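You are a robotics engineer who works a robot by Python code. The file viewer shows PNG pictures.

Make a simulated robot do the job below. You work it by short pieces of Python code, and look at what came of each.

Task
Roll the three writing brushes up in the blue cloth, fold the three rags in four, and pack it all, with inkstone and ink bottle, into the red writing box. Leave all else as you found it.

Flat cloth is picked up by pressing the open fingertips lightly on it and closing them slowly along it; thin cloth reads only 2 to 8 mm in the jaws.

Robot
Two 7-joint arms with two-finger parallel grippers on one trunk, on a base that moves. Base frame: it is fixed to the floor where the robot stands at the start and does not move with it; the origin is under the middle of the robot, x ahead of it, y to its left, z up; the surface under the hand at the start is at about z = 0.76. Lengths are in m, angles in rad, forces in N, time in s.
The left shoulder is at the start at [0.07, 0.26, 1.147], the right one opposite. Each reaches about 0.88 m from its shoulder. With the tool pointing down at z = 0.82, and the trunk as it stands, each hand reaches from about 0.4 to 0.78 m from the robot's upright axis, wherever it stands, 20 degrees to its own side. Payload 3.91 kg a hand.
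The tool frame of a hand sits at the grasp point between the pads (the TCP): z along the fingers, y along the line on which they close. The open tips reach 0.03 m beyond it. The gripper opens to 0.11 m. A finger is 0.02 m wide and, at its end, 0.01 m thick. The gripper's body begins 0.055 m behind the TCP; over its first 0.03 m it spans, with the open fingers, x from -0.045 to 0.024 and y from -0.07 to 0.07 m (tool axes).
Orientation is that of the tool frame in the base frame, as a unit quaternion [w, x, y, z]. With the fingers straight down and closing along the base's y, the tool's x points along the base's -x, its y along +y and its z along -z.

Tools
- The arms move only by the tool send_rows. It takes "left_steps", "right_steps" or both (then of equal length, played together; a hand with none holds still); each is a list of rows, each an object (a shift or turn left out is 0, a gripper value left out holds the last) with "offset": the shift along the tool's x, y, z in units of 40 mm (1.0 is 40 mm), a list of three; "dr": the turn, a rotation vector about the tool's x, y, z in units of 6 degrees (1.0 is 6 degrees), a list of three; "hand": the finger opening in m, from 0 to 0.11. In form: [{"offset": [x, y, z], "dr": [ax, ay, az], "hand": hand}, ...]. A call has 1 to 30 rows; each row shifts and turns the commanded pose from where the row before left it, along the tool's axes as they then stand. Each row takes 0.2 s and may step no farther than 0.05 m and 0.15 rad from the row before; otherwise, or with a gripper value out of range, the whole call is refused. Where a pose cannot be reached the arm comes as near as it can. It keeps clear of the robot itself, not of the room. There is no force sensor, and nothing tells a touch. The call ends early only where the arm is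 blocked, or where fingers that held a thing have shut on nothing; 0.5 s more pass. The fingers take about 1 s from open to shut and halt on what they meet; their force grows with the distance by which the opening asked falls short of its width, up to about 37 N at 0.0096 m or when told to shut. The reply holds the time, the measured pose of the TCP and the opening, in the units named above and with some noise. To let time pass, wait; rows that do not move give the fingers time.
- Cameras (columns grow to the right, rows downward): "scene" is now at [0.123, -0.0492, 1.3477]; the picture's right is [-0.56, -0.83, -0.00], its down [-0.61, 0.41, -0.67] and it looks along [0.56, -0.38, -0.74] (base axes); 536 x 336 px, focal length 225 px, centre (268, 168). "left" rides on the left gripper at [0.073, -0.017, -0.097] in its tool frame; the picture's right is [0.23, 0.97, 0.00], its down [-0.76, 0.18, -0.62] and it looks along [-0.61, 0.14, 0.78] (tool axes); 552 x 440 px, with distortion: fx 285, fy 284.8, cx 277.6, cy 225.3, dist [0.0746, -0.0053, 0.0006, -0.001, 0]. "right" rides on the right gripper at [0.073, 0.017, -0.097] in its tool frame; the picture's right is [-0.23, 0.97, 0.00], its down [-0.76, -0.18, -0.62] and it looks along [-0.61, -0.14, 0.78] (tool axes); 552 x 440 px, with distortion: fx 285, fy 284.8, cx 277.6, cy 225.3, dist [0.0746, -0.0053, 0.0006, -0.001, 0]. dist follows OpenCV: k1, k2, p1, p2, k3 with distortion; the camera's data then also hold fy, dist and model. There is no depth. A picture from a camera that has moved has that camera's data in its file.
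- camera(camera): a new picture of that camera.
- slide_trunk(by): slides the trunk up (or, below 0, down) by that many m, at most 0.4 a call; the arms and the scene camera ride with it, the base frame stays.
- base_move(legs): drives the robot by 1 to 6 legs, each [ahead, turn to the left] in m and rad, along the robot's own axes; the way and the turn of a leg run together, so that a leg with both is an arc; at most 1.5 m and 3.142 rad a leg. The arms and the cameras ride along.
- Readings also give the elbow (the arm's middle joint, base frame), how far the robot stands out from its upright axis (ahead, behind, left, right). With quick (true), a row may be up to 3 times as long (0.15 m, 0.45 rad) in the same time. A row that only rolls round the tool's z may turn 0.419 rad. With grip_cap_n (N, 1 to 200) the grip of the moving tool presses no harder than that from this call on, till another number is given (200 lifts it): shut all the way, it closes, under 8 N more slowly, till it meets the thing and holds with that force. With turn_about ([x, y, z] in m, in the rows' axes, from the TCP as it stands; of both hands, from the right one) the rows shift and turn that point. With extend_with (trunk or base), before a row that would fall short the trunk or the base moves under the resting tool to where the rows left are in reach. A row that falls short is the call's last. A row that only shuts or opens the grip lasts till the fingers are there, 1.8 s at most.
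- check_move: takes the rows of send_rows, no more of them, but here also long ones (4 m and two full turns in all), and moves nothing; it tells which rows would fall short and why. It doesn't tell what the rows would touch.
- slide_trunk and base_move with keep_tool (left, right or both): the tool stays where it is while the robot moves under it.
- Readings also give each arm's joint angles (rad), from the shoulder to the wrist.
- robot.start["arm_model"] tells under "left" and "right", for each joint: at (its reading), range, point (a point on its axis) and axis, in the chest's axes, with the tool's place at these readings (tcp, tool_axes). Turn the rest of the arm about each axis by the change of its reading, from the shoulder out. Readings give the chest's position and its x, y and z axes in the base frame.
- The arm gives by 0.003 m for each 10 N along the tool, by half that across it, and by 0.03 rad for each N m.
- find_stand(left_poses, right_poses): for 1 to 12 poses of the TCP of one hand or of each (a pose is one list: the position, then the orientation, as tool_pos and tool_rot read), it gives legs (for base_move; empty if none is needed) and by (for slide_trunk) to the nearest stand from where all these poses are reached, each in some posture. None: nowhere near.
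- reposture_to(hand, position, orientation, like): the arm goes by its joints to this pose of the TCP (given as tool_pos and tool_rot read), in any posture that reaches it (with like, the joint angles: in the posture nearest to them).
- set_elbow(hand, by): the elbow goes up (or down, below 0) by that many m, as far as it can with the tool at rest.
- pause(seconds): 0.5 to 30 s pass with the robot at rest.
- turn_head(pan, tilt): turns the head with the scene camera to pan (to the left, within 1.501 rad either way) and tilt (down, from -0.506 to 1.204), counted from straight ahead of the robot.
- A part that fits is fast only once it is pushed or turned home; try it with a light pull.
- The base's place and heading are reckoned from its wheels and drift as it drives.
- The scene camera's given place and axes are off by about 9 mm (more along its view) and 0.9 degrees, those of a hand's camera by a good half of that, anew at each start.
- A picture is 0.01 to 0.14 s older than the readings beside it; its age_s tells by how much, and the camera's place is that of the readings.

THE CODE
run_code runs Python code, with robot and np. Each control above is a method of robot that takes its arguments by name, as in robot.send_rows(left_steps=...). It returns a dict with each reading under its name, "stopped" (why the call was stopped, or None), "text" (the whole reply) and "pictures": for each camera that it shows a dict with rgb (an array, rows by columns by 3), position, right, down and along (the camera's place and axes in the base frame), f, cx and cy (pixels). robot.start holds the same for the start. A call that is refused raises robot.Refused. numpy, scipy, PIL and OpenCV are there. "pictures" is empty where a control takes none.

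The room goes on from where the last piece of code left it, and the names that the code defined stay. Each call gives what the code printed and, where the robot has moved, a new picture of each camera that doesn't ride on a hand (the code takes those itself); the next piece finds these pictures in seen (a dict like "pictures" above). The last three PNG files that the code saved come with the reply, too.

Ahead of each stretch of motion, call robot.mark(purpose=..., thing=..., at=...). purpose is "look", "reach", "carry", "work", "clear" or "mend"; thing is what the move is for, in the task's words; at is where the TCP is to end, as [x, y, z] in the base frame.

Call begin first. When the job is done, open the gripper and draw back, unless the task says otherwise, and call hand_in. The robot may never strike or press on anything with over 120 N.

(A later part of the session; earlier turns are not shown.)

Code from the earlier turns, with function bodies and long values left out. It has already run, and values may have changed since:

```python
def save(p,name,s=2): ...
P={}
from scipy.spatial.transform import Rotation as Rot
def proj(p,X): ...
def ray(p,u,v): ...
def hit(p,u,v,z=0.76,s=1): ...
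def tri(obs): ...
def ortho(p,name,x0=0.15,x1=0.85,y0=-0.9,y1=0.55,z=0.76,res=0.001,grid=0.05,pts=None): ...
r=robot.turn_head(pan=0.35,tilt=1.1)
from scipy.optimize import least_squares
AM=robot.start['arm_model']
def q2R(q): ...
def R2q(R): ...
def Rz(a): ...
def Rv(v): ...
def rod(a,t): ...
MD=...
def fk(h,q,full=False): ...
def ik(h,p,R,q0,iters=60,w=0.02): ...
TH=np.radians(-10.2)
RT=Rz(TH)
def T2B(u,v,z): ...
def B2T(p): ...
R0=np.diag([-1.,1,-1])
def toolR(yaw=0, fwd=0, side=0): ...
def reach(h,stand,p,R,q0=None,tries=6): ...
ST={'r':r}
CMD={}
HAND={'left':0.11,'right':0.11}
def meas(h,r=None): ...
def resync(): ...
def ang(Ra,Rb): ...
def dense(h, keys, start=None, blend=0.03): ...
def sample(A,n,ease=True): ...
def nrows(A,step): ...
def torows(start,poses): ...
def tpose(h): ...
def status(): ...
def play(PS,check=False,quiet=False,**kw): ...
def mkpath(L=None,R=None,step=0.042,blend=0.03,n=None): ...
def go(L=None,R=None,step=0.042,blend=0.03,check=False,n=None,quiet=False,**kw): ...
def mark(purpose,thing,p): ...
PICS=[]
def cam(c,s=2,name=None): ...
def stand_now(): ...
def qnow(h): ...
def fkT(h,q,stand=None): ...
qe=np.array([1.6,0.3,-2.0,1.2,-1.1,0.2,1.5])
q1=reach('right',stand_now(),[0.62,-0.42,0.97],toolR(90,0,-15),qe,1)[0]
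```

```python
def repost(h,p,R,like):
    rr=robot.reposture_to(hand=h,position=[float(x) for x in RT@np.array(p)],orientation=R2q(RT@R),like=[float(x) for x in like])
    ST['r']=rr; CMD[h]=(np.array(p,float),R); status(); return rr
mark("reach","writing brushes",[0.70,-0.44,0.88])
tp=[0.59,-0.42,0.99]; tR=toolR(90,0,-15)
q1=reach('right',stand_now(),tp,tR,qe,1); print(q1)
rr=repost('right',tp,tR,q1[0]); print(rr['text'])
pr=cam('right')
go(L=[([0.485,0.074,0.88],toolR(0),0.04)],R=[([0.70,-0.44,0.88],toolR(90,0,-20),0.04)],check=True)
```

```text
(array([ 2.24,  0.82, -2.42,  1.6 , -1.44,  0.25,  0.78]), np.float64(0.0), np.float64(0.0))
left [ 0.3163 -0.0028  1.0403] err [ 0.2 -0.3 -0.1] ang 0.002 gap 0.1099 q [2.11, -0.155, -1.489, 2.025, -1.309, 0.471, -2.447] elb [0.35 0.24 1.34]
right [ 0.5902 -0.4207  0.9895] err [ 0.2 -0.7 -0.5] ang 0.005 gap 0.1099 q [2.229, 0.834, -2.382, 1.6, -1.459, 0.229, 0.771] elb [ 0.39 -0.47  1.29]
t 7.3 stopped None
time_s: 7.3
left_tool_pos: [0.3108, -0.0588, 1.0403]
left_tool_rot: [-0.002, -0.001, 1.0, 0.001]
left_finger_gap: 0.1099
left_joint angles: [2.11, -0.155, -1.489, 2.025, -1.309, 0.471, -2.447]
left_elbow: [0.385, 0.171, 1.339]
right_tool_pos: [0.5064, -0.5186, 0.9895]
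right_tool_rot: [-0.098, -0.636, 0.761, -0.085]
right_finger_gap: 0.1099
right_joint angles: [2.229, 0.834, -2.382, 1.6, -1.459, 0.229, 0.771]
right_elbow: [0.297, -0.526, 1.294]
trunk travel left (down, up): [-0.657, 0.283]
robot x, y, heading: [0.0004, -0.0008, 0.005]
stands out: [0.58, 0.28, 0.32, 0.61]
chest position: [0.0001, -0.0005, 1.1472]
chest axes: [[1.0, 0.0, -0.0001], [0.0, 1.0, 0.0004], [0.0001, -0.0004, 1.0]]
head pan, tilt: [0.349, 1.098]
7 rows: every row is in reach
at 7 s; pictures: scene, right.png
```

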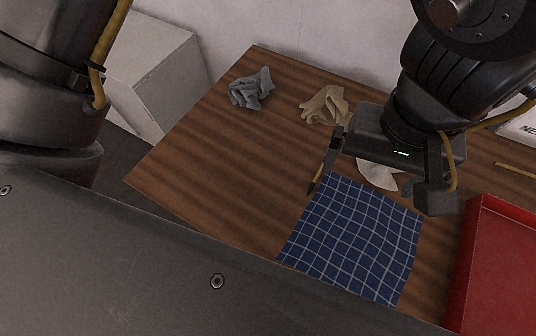

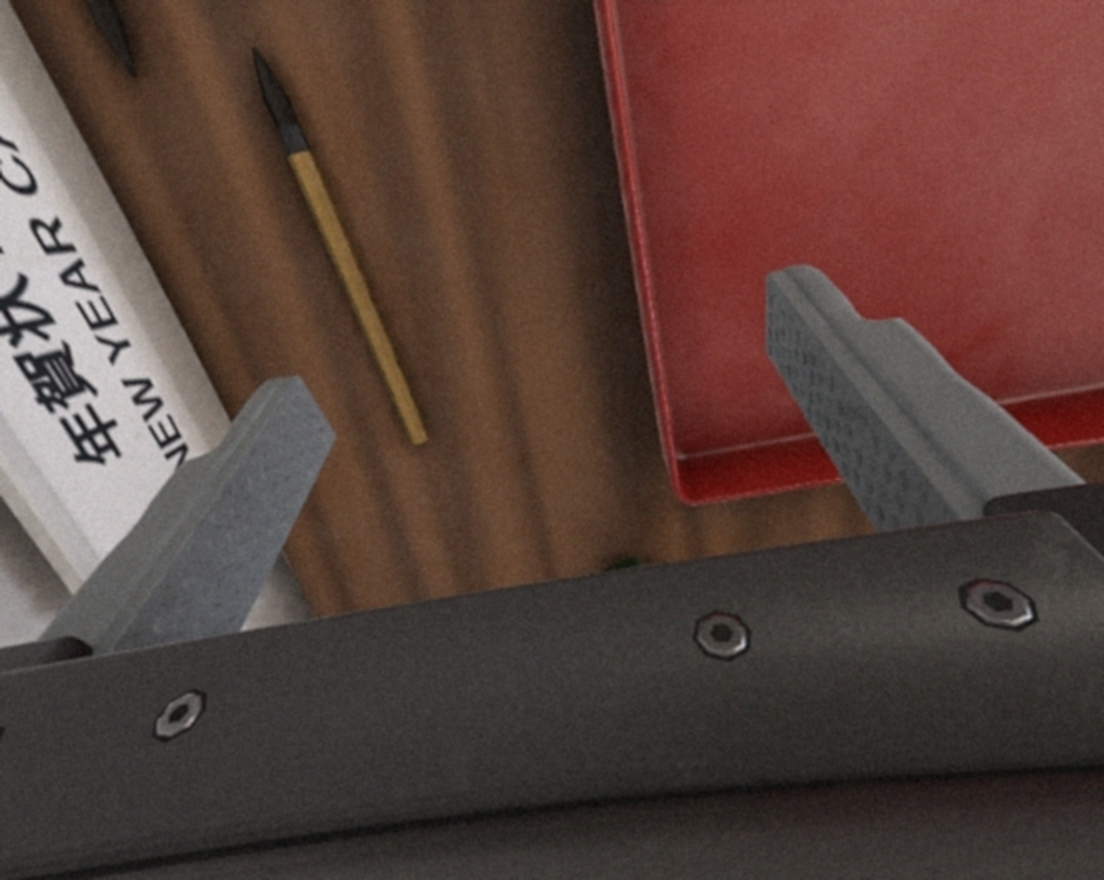

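```python
print(tri([(PICS[2],620,442,2),(pr,420,442,2)]),tri([(PICS[2],360,461,2),(pr,254,48,2)]),tri([(PICS[2],372,518,2),(pr,135,77,2)]))
mark("reach","writing brushes",[0.485,0.074,0.87])
go(L=[([0.485,0.074,0.87],toolR(0),0.04)],R=[([0.70,-0.44,0.87],toolR(90,0,-20),0.04)])
pl=cam('left'); pr2=cam('right'); ps=cam('scene',3)
```

```text
(array([ 0.71484039, -0.34739105,  0.75312339]), [np.float64(0.004), np.float64(0.004)]) (array([ 0.73783988, -0.57423759,  0.73323205]), [np.float64(0.0025), np.float64(0.0025)]) (array([ 0.79763709, -0.57321177,  0.7459343 ]), [np.float64(0.005), np.float64(0.005)])
left [0.485 0.074 0.87 ] err [-0.  0. -0.] ang 0.003 gap 0.0403 q [2.053, -0.234, -2.403, 1.648, -0.599, 0.405, -3.007] elb [0.37 0.22 1.29]
right [ 0.6999 -0.4404  0.8698] err [-0.1 -0.4 -0.2] ang 0.003 gap 0.0403 q [1.768, 0.56, -2.426, 0.873, -1.255, 0.293, 0.49] elb [ 0.47 -0.37  1.19]
t 9.4 stopped None
at 9 s; pictures: scene, left.png, right.png, scene.png
```

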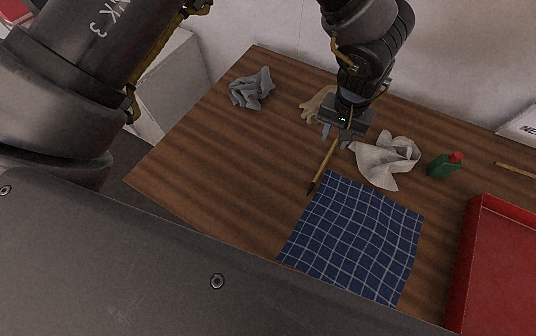

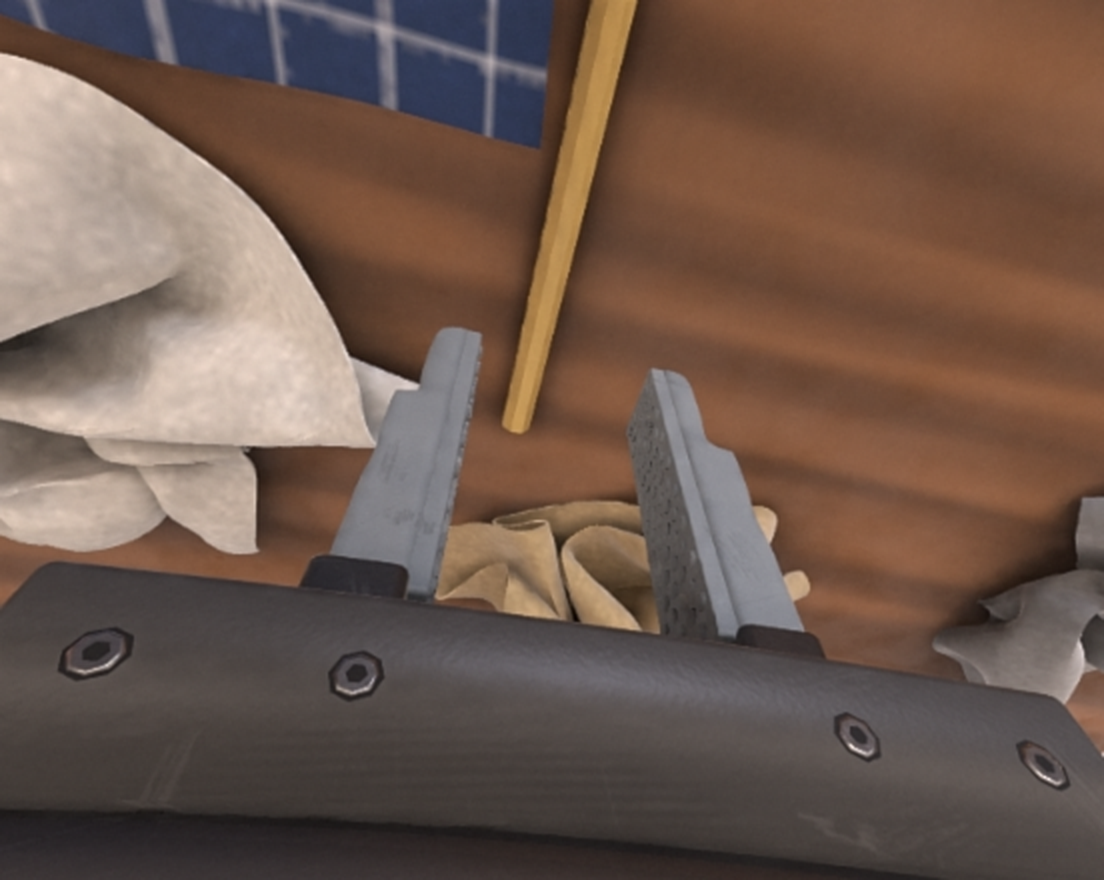

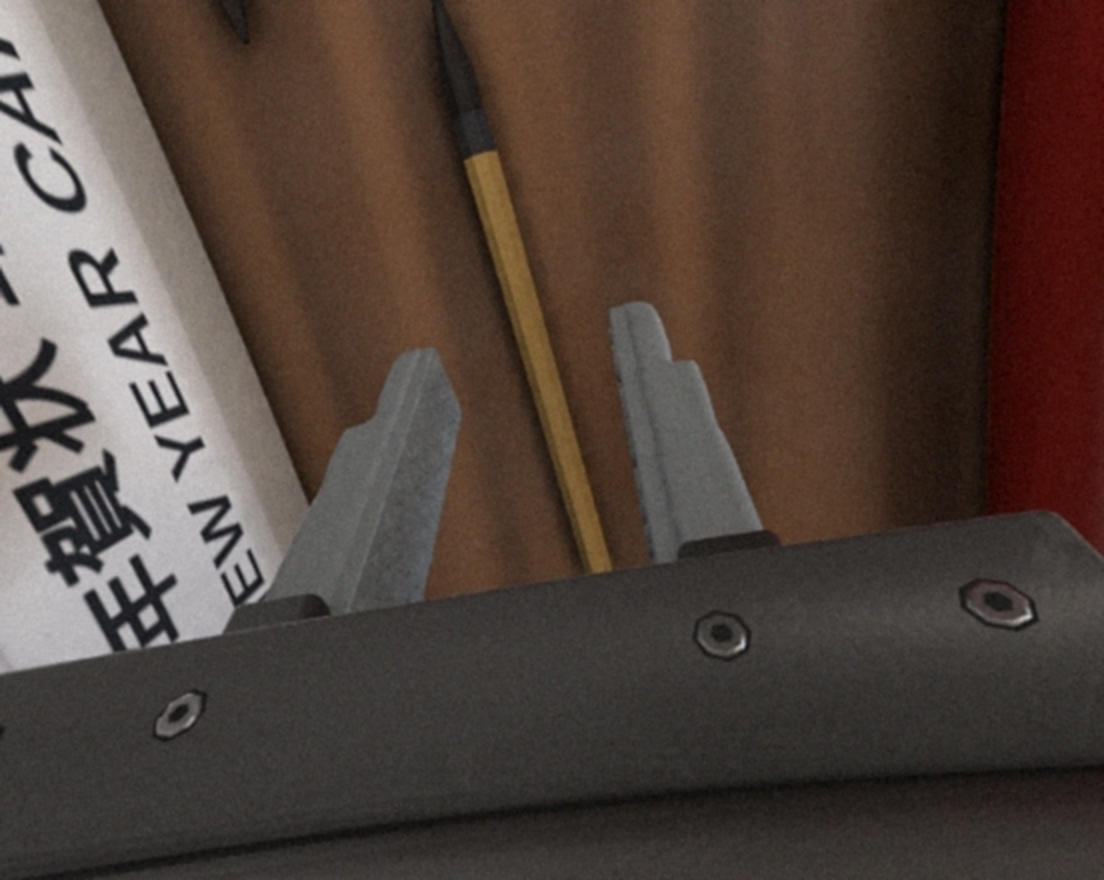

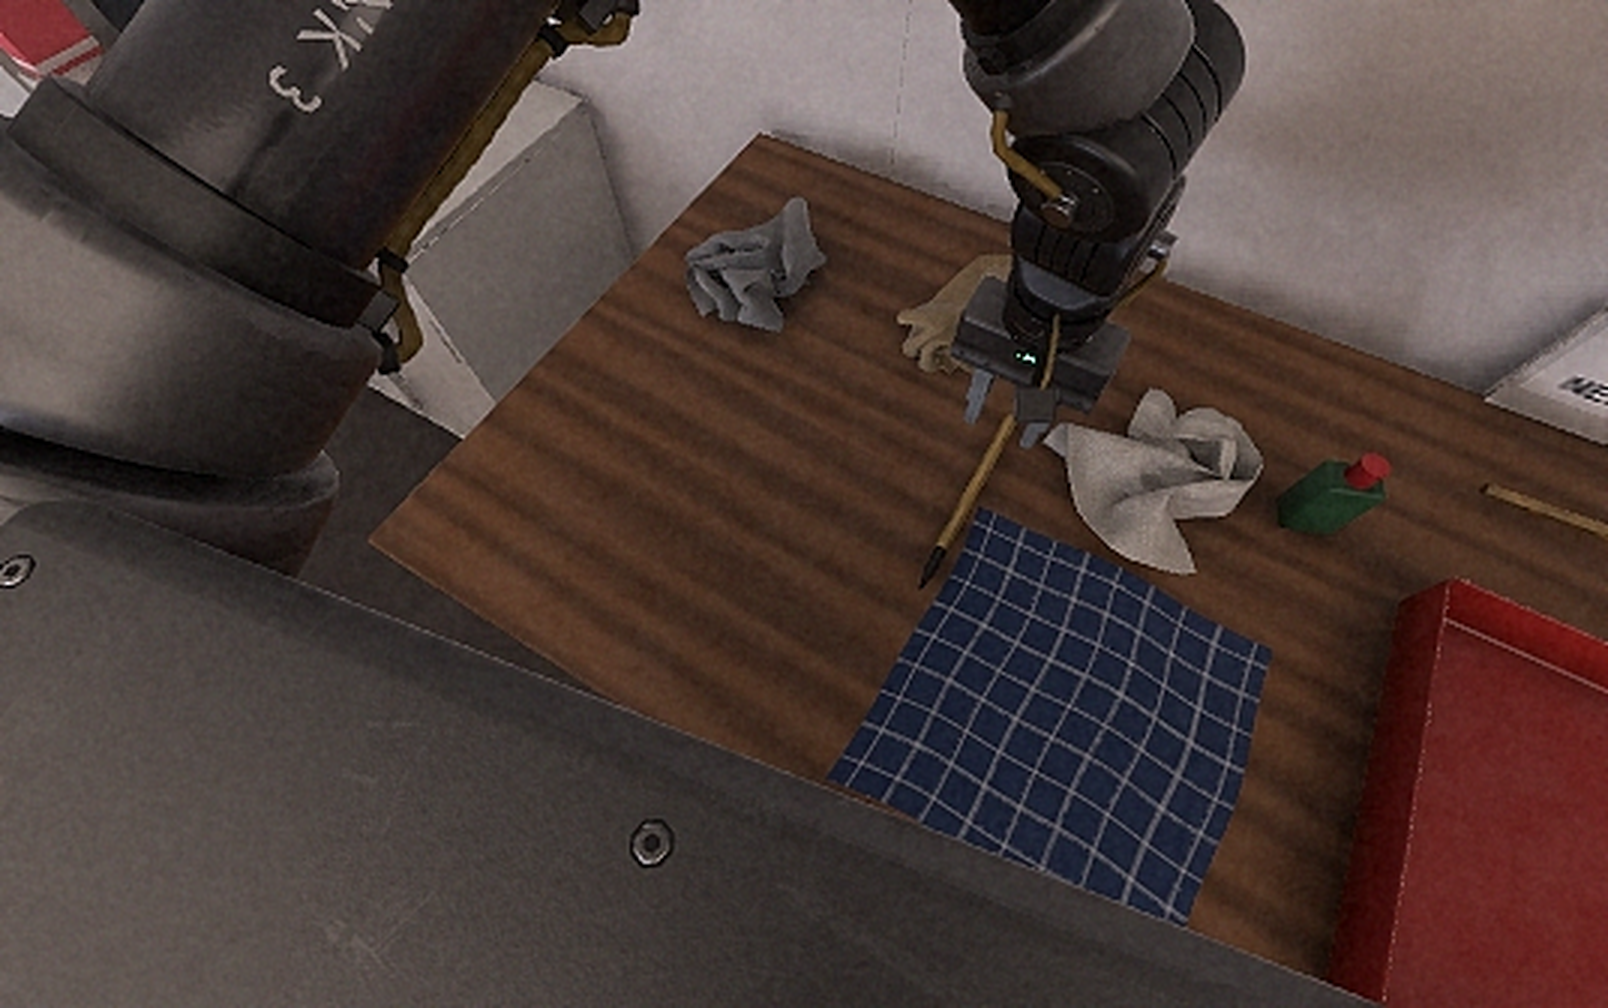

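```python
OBS={
'Ab':[(1,527,480,2),(5,516,428,2)],
'At':[(1,645,256,2),(0,592,868,3),(7,920,590,3)],
'Aj':[(1,615,315,2),(0,582,815,3),(7,940,548,3)],
'cfl':[(1,563,373,2),(5,541,149,2),(0,587,746,3),(7,980,508,3)],
'cfr':[(1,157,215,2),(0,857,647,3),(7,1271,650,3)],
'Bb':[(2,620,442,2),(4,420,442,2),(0,862,447,3),(7,1485,489,3)],
'Bj':[(2,410,459,2),(4,298,153,2),(6,481,156,2)],
'Bt':[(2,360,461,2),(4,254,48,2)],
'Ct':[(2,372,518,2),(4,135,77,2),(6,246,44,2)],
'sign':[(2,629,538,2),(0,817,399,3),(7,1486,401,3)],
'boxin':[(2,700,230,2),(4,680,458,2),(0,905,538,3),(7,1443,620,3)],
'wr':[(0,770,642,3),(7,1195,573,3),(2,1047,80,2)],
'tfl':[(0,65,610,3),(7,760,133,3)],
}
HZ={'Ab':0.005,'Aj':0.006,'cfl':0.001,'cfr':0.001,'Bb':0.005,'Bj':0.006,'tfl':0,'At':0.005,'Bt':0.005,'Ct':0.005}
FING={'left':[(0.11,-1,326,302),(0.11,1,781,396),(0.0403,-1,480,333),(0.0403,1,652,369)],'right':[(0.11,-1,298,376),(0.11,1,768,273),(0.0403,-1,433,348),(0.0403,1,611,308)]}
def corr(p,x):
    q=dict(p); M=np.array([p['right'],p['down'],p['along']]).T; M=Rot.from_matrix(M).as_matrix()
    q['position']=p['position']+M@x[:3]; M2=M@Rv(x[3:6]); q['right'],q['down'],q['along']=M2.T; return q
TOOLCAM={}
for h,i in(('left',5),('right',6)):
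    pp,RR=meas(h); q=dict(PICS[i]); q['position']=RR.T@(q['position']-pp)
    for k in('right','down','along'): q[k]=RR.T@q[k]
    TOOLCAM[h]=q; print(h,q['position'])
CN=['scene','left','right']
def BA(OBS,HZ,verbose=True):
    names=list(OBS)
    X0=np.array([tri([(PICS[i],u,v,s) for i,u,v,s in OBS[n]])[0] for n in names])
    def res(x):
        C={c:x[6*i:6*i+6] for i,c in enumerate(CN)}; zt=x[18]; fx,fz=x[19:21]; X=x[21:].reshape(-1,3); o=[]
        for c in CN: o+=list(C[c][:3]/(0.007 if c=='scene' else 0.004))+list(C[c][3:]/np.radians(0.7 if c=='scene' else 0.4))
        o+=[(fx-0.009)/0.0015,(fz-0.03)/0.001]
        cache={}
        for n,Xn in zip(names,X):
            for i,u,v,s in OBS[n]:
                if i not in cache: cache[i]=corr(PICS[i],C[PICS[i]['cam']])
                o+=list((proj(cache[i],Xn)-[(u+.5)/s-.5,(v+.5)/s-.5])/0.8)
            if n in HZ: o.append((Xn[2]-zt-HZ[n])/0.001)
        for h in FING:
            q=corr(TOOLCAM[h],C[h])
            for g,sg,u,v in FING[h]: o+=list((proj(q,[fx,sg*g/2,fz])-[(u+.5)/2-.5,(v+.5)/2-.5])/1.0)
        return np.array(o)
    s=least_squares(res,np.r_[np.zeros(18),0.76,0.009,0.03,X0.ravel()],loss='soft_l1',x_scale=0.01)
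    x=s.x; cov=np.linalg.inv(s.jac.T@s.jac)
    if verbose:
        print('rms',np.sqrt(np.mean(s.fun**2)),'zt',x[18],np.sqrt(cov[18,18]),'finger',x[19:21])
        for i,c in enumerate(CN): print(c,np.round(x[6*i:6*i+3]*1000,1),np.round(np.degrees(x[6*i+3:6*i+6]),2))
        for n,Xn in zip(names,x[21:].reshape(-1,3)): print(n,np.round(Xn,4))
    return {c:x[6*i:6*i+6] for i,c in enumerate(CN)},x[18]
CAL,ZT=BA(OBS,HZ)
```

```text
left [ 0.07259137 -0.01720223 -0.09652169]
right [ 0.07356343  0.01639125 -0.09630093]
rms 1.0564923468317844 zt 0.7581708958734034 0.0027723031052752905 finger [0.01061489 0.02970662]
scene [ -0.3 -10.9  -0.2] [ 0.33 -0.93 -0.05]
left [-0.3 -6.1  2.6] [-0.42 -0.05  0.17]
right [ 5.4 -0.   8.1] [-0.21  0.42  0.07]
Ab [0.5567 0.0735 0.7633]
At [0.3459 0.0738 0.7631]
Aj [0.3897 0.0745 0.7641]
cfl [0.4504 0.0613 0.7589]
cfr [ 0.4465 -0.2091  0.7592]
Bb [ 0.7048 -0.3435  0.7631]
Bj [ 0.7125 -0.5101  0.7646]
Bt [ 0.7156 -0.5544  0.763 ]
Ct [ 0.7774 -0.5549  0.7633]
sign [ 0.8206 -0.3325  0.7605]
boxin [ 0.5404 -0.3095  0.7816]
wr [ 0.4874 -0.1327  0.7565]
tfl [0.8227 0.5468 0.7582]
at 9 s; pictures: none, as the robot has not moved
```

```python
def cp(p): return corr(p,CAL[p['cam']])
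for n in OBS:
    ob=[(cp(PICS[i]),u,v,s) for i,u,v,s in OBS[n]]; print(n,tri(ob)[1])
print('A',hit(cp(pl),612,0,0.764,2),hit(cp(pl),516,428,0.764,2))
print('B',hit(cp(pr2),481,156,0.764,2),hit(cp(pr2),597,570,0.764,2), 'uncal',hit(pr2,481,156,0.764,2),hit(pr2,597,570,0.764,2))
def tipto(tip,R,d=0.03): return np.array(tip,float)-d*R[:,2]
RA=toolR(2); RB=toolR(92.6,0,-10)
pA=tipto([0.48,0.074,0.7605],RA); pB=tipto([0.7095,-0.44,0.762],RB)
go(L=[(pA+[0,0,0.03],RA,0.035),(pA,)],R=[(pB+[0,0,0.03],RB,0.035),(pB,)],step=0.025,check=True)
```

```text
Ab [np.float64(0.0002), np.float64(0.0002)]
At [np.float64(0.0003), np.float64(0.0007), np.float64(0.0009)]
Aj [np.float64(0.0005), np.float64(0.0006), np.float64(0.0006)]
cfl [np.float64(0.0009), np.float64(0.0001), np.float64(0.0013), np.float64(0.0003)]
cfr [np.float64(0.0007), np.float64(0.0016), np.float64(0.0022)]
Bb [np.float64(0.0008), np.float64(0.0015), np.float64(0.0008), np.float64(0.0013)]
Bj [np.float64(0.0), np.float64(0.0003), np.float64(0.0003)]
Bt [np.float64(0.0016), np.float64(0.0016)]
Ct [np.float64(0.001), np.float64(0.0003), np.float64(0.0008)]
sign [np.float64(0.0007), np.float64(0.0015), np.float64(0.0009)]
boxin [np.float64(0.006), np.float64(0.0061), np.float64(0.0031), np.float64(0.0064)]
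wr [np.float64(0.0006), np.float64(0.0005), np.float64(0.0001)]
tfl [np.float64(0.0002), np.float64(0.0002)]
A [0.41186882 0.07223288 0.764     ] [0.55610913 0.07320809 0.764     ]
B [ 0.7122585  -0.50998665  0.764     ] [ 0.70379305 -0.34760037  0.764     ] uncal [ 0.71906187 -0.51616717  0.764     ] [ 0.71040948 -0.34790003  0.764     ]
5 rows: every row is in reach
at 9 s; pictures: scene
```

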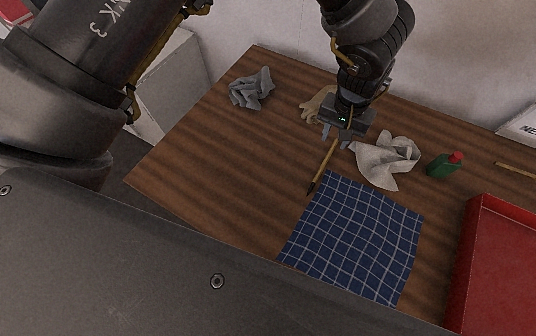

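```python
OBS.pop('boxin'); CAL,ZT=BA(OBS,HZ)
b0=hit(cp(pr2),481,156,ZT+.005,2); b1=hit(cp(pr2),597,570,ZT+.005,2); print(b0,b1)
ub=np.interp(-0.44,[b0[1],b1[1]],[b0[0],b1[0]])
RA=toolR(1); pA=tipto([0.48,0.0735,ZT+0.002],RA); pB=tipto([ub,-0.44,ZT+0.0035],RB)
mark("reach","writing brushes",pA)
go(L=[(pA+[0,0,0.03],RA,0.035),(pA,)],R=[(pB+[0,0,0.03],RB,0.035),(pB,)],step=0.025)
pl3=cam('left'); pr3=cam('right')
```

```text
rms 0.6875021051281397 zt 0.7585811177277931 0.0026706799953525604 finger [0.01105903 0.02975004]
scene [ -1.  -10.1  -0.6] [ 0.37 -0.78  0.05]
left [-0.  -6.4  2.3] [-0.41 -0.11  0.13]
right [ 5.4 -0.5  7.8] [-0.23  0.38  0.11]
Ab [0.556  0.0733 0.7637]
At [0.3455 0.0732 0.7635]
Aj [0.3892 0.0739 0.7645]
cfl [0.4499 0.061  0.7593]
cfr [ 0.4461 -0.2096  0.7596]
Bb [ 0.7043 -0.3443  0.7637]
Bj [ 0.7124 -0.5105  0.7649]
Bt [ 0.7153 -0.5548  0.7634]
Ct [ 0.7772 -0.5553  0.7636]
sign [ 0.8168 -0.3333  0.7636]
wr [ 0.487  -0.1335  0.7574]
tfl [0.8233 0.5444 0.7586]
[ 0.71228918 -0.51049378  0.76358112] [ 0.70396058 -0.34770814  0.76358112]
left [0.4793 0.0733 0.7907] err [-0.7 -0.2  0.1] ang 0.005 gap 0.0356 q [1.876, -0.269, -2.475, 1.585, -0.576, 0.283, -3.009] elb [0.39 0.21 1.23]
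right [ 0.7083 -0.4344  0.7918] err [-0.4  0.4  0.2] ang 0.002 gap 0.0356 q [1.55, 0.548, -2.306, 0.609, -1.143, 0.415, 0.316] elb [ 0.48 -0.36  1.12]
t 10.8 stopped None
at 11 s; pictures: scene, left.png, right.png
```

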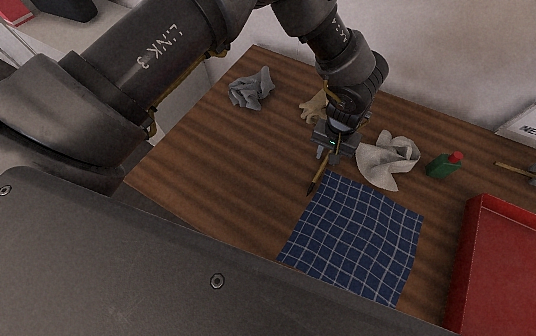

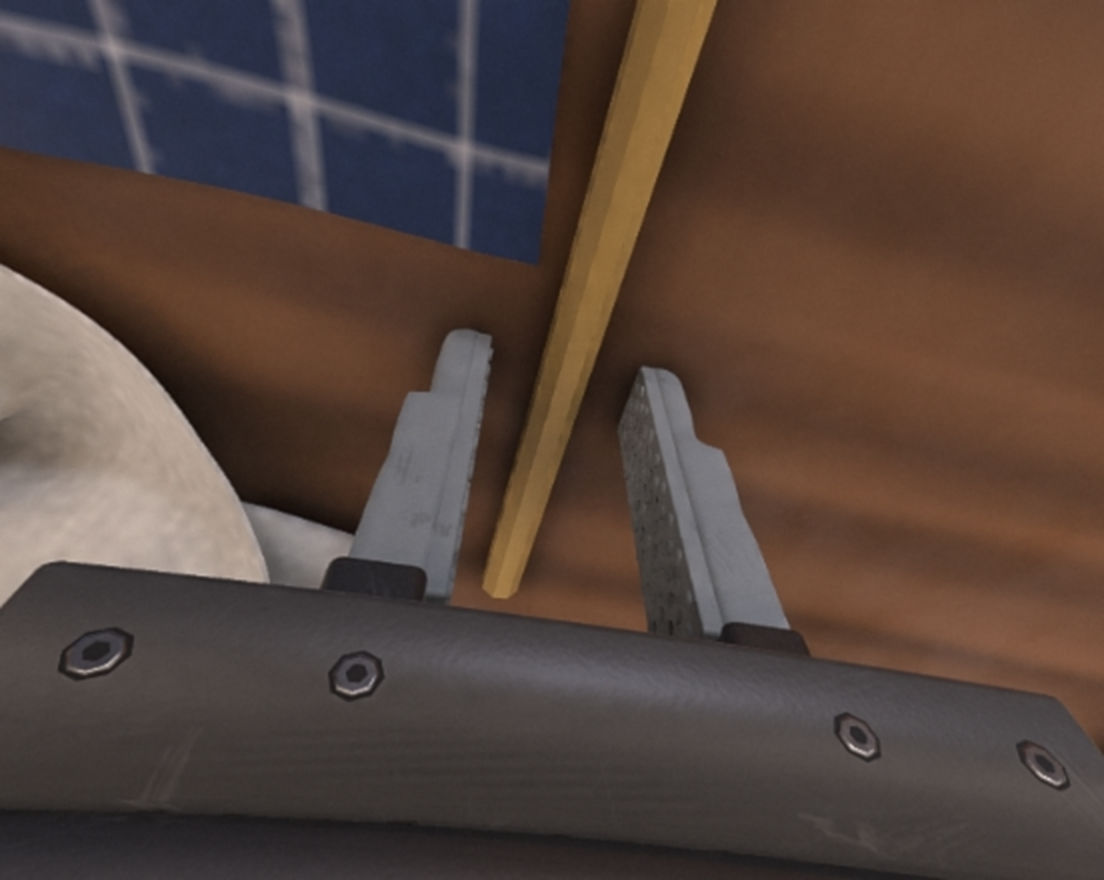

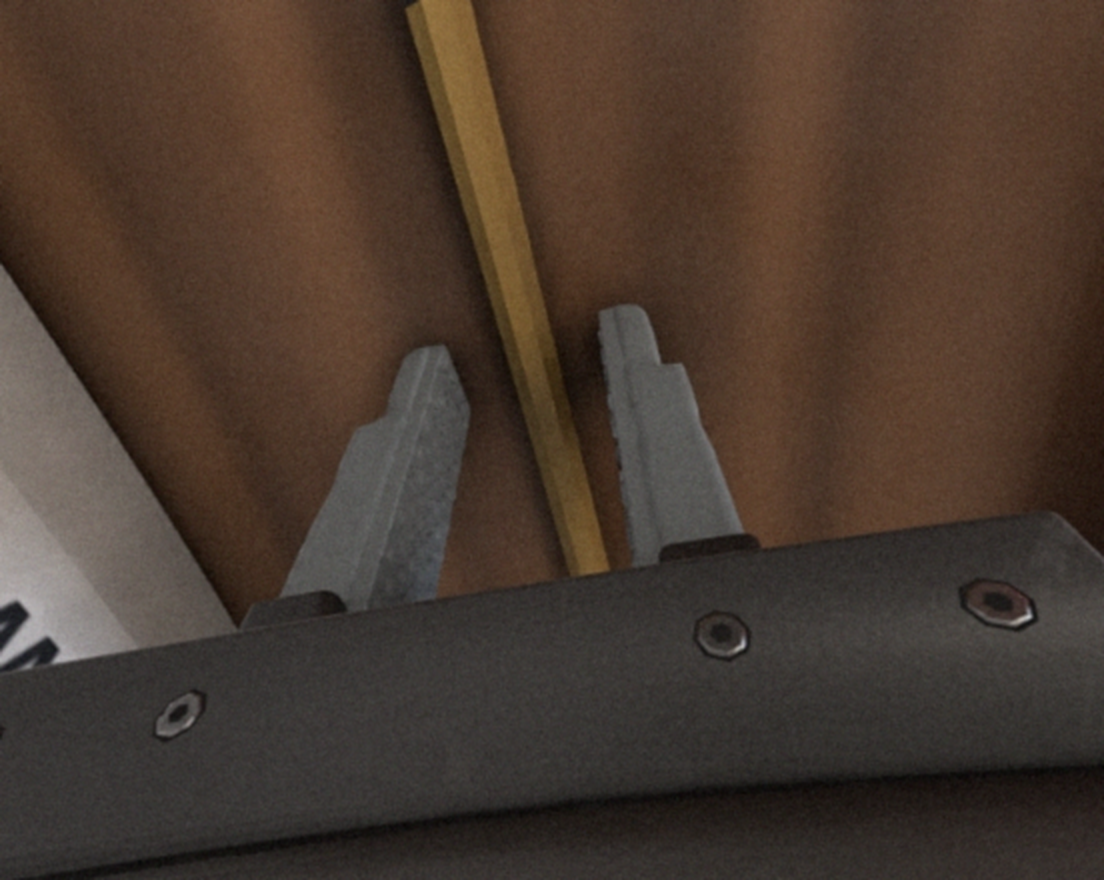

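```python
def grip(L=None,R=None,n=1,**kw):
    PS={}
    for h,g in(('left',L),('right',R)):
        if g is not None: PS[h]=[(CMD[h][0],CMD[h][1],HAND[h]+(g-HAND[h])*(i+1)/n) for i in range(n)]
    return play(PS,**kw)
mark("reach","writing brushes",pA)
grip(0,0,grip_cap_n=15)
RBp=toolR(90,0,-10); pBp=tipto([0.392,-0.0645,ZT+0.0065],RBp)
Lk=[(pA+[0,0,0.08],),([0.43,0.22,0.92],toolR(90))]
Rk=[(pB+[0,0,0.09],),([0.52,-0.28,0.92],RBp),(pBp+[0,0,0.08],),(pBp+[0,0,0.02],)]
go(L=Lk,R=Rk,check=True)
```

```text
left [0.4798 0.0734 0.79  ] err [-0.2 -0.1 -0.6] ang 0.006 gap 0.0112 q [1.876, -0.271, -2.475, 1.583, -0.576, 0.283, -3.009] elb [0.39 0.21 1.23]
right [ 0.7091 -0.4349  0.7917] err [ 0.4 -0.1  0.1] ang 0.005 gap 0.0112 q [1.548, 0.545, -2.309, 0.599, -1.141, 0.424, 0.312] elb [ 0.48 -0.36  1.12]
t 12.6 stopped None
17 rows: every row is in reach
at 13 s; pictures: scene
```

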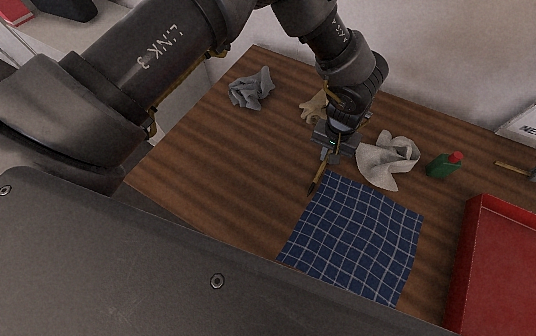

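```python
mark("carry","writing brushes",pBp)
go(L=Lk,R=Rk)
pl4=cam('left'); pr4=cam('right'); ps4=cam('scene',3)
```

```text
left [0.43   0.2199 0.9204] err [-0.  -0.1  0.4] ang 0.002 gap 0.0112 q [2.084, 0.265, -2.204, 2.037, -0.927, 0.239, -1.628] elb [0.34 0.4  1.31]
right [ 0.3917 -0.0591  0.8142] err [-0.3  0.2 -0.4] ang 0.004 gap 0.0109 q [1.726, 0.113, -2.073, 2.145, -1.225, -0.024, 2.15] elb [ 0.49 -0.19  1.19]
t 16.5 stopped None
at 17 s; pictures: scene, left.png, right.png, scene.png
```

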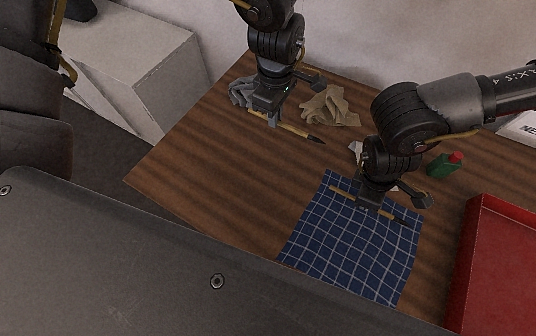

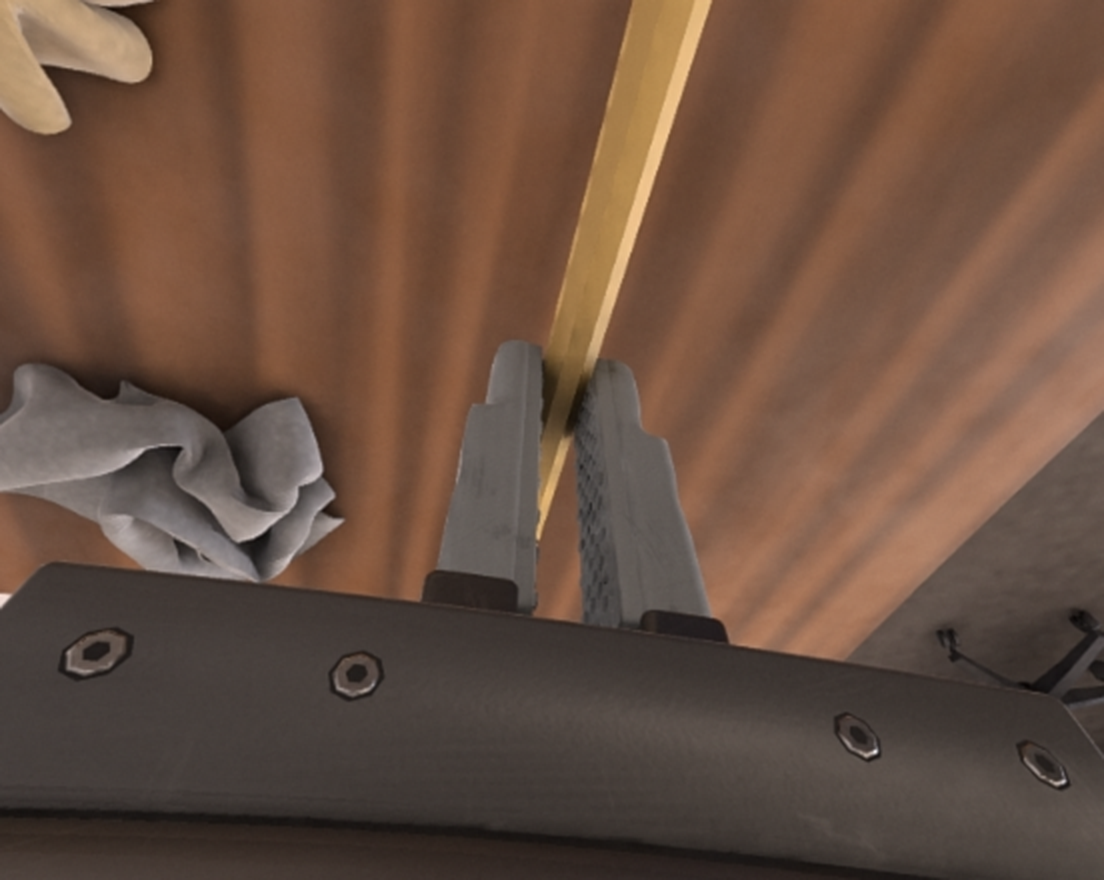

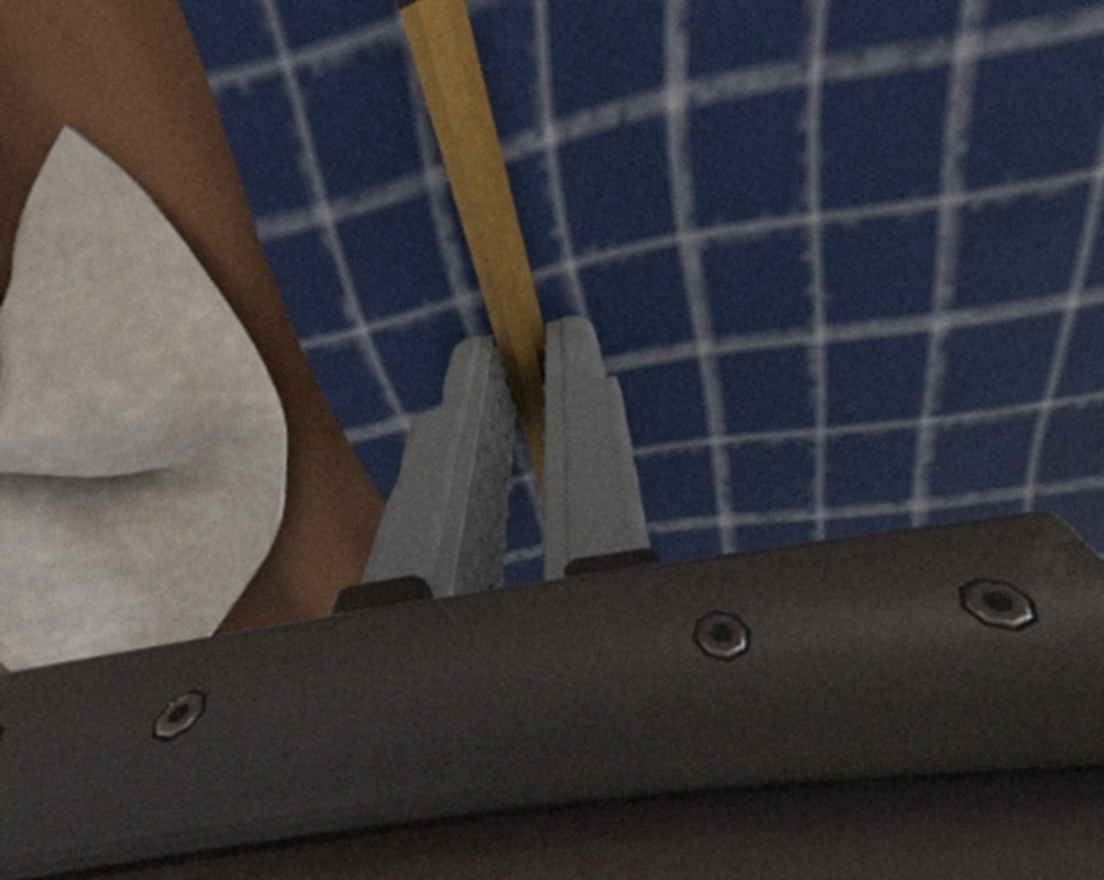

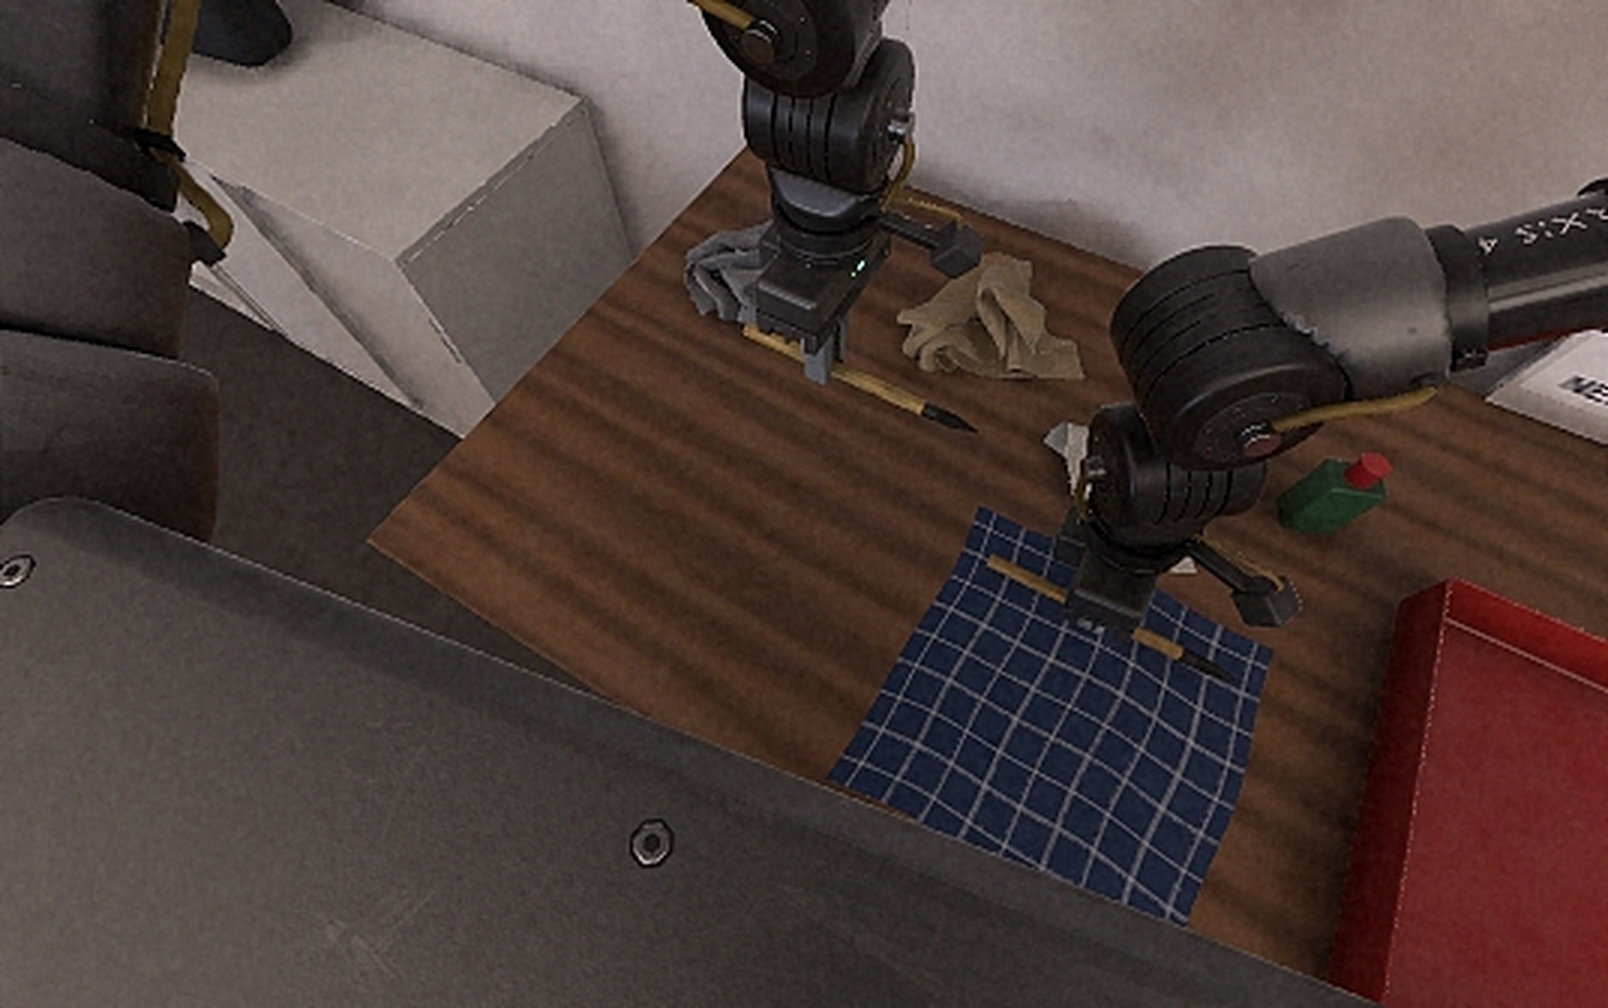

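```python
pBp=tipto([0.374,-0.0645,ZT+0.006],RBp)
mark("carry","writing brushes",pBp)
go(R=[(pBp+[0.002,0,0.008],),(pBp,)],step=0.015,blend=0.01)
mark("clear","writing brushes",[0.55,-0.42,0.95])
grip(R=0.028)
RAp=toolR(90); pAp=tipto([0.3605,-0.045,ZT+0.0155],RAp)
Rk=[(pBp+[0,0,0.10],None,0.035),([0.45,-0.25,0.94],),([0.58,-0.48,0.96],toolR(90,5,-30))]
Lk=[([0.42,0.19,0.92],),([0.38,0.08,0.89],),(pAp+[0,0,0.05],),(pAp+[0,0,0.012],)]
go(L=Lk,R=Rk,check=True)
PS=mkpath(Lk,Rk)
for a,b in zip(PS['left'],PS['right']): print(np.round(a[0],2),np.round(b[0],2))
```

```text
left [0.4302 0.2199 0.9201] err [ 0.2 -0.1  0.1] ang 0.003 gap 0.0112 q [2.084, 0.264, -2.204, 2.035, -0.927, 0.241, -1.63] elb [0.34 0.4  1.31]
right [ 0.3736 -0.0588  0.7945] err [-0.4  0.5  0.4] ang 0.003 gap 0.0109 q [1.674, 0.084, -2.093, 2.164, -1.227, -0.087, 2.206] elb [ 0.49 -0.18  1.17]
t 17.6 stopped None
left [0.4302 0.2199 0.9201] err [ 0.2 -0.1  0.1] ang 0.003 gap 0.0112 q [2.084, 0.264, -2.204, 2.035, -0.927, 0.241, -1.63] elb [0.34 0.4  1.31]
right [ 0.3737 -0.0588  0.7943] err [-0.3  0.4  0.2] ang 0.003 gap 0.0281 q [1.672, 0.084, -2.093, 2.164, -1.227, -0.087, 2.204] elb [ 0.49 -0.18  1.17]
t 18.2 stopped None
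15 rows: every row is in reach
[0.43 0.21 0.92] [ 0.37 -0.06  0.82]
[0.42 0.19 0.92] [ 0.37 -0.06  0.86]
[0.41 0.16 0.91] [ 0.38 -0.07  0.89]
[0.4  0.14 0.91] [ 0.39 -0.1   0.9 ]
[0.4  0.12 0.9 ] [ 0.41 -0.14  0.91]
[0.39 0.1  0.9 ] [ 0.42 -0.18  0.92]
[0.38 0.08 0.89] [ 0.44 -0.21  0.93]
[0.38 0.06 0.88] [ 0.45 -0.25  0.94]
[0.37 0.04 0.88] [ 0.47 -0.29  0.94]
[0.37 0.02 0.87] [ 0.49 -0.32  0.95]
[ 0.37 -0.01  0.87] [ 0.51 -0.36  0.95]
[ 0.36 -0.03  0.86] [ 0.53 -0.39  0.95]
[ 0.36 -0.04  0.85] [ 0.55 -0.43  0.96]
[ 0.36 -0.04  0.83] [ 0.57 -0.46  0.96]
[ 0.36 -0.04  0.82] [ 0.58 -0.48  0.96]
at 18 s; pictures: scene
```

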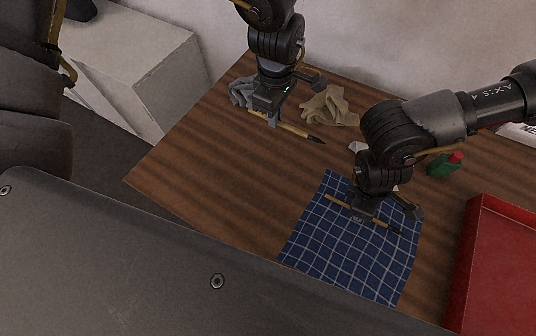

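```python
mark("carry","writing brushes",pAp)
go(L=Lk,R=Rk)
pl5=cam('left'); pr5=cam('right'); ps5=cam('scene',3)
```

```text
left [ 0.3599 -0.0447  0.8161] err [-0.6  0.3  0. ] ang 0.002 gap 0.0112 q [1.737, -0.382, -1.988, 1.723, -1.075, 0.082, -1.227] elb [0.39 0.16 1.19]
right [ 0.5799 -0.4803  0.96  ] err [-0.1 -0.3 -0. ] ang 0.006 gap 0.035 q [2.236, 0.834, -2.573, 1.716, -1.403, -0.037, 0.853] elb [ 0.38 -0.47  1.29]
t 21.7 stopped None
at 22 s; pictures: scene, left.png, right.png, scene.png
```

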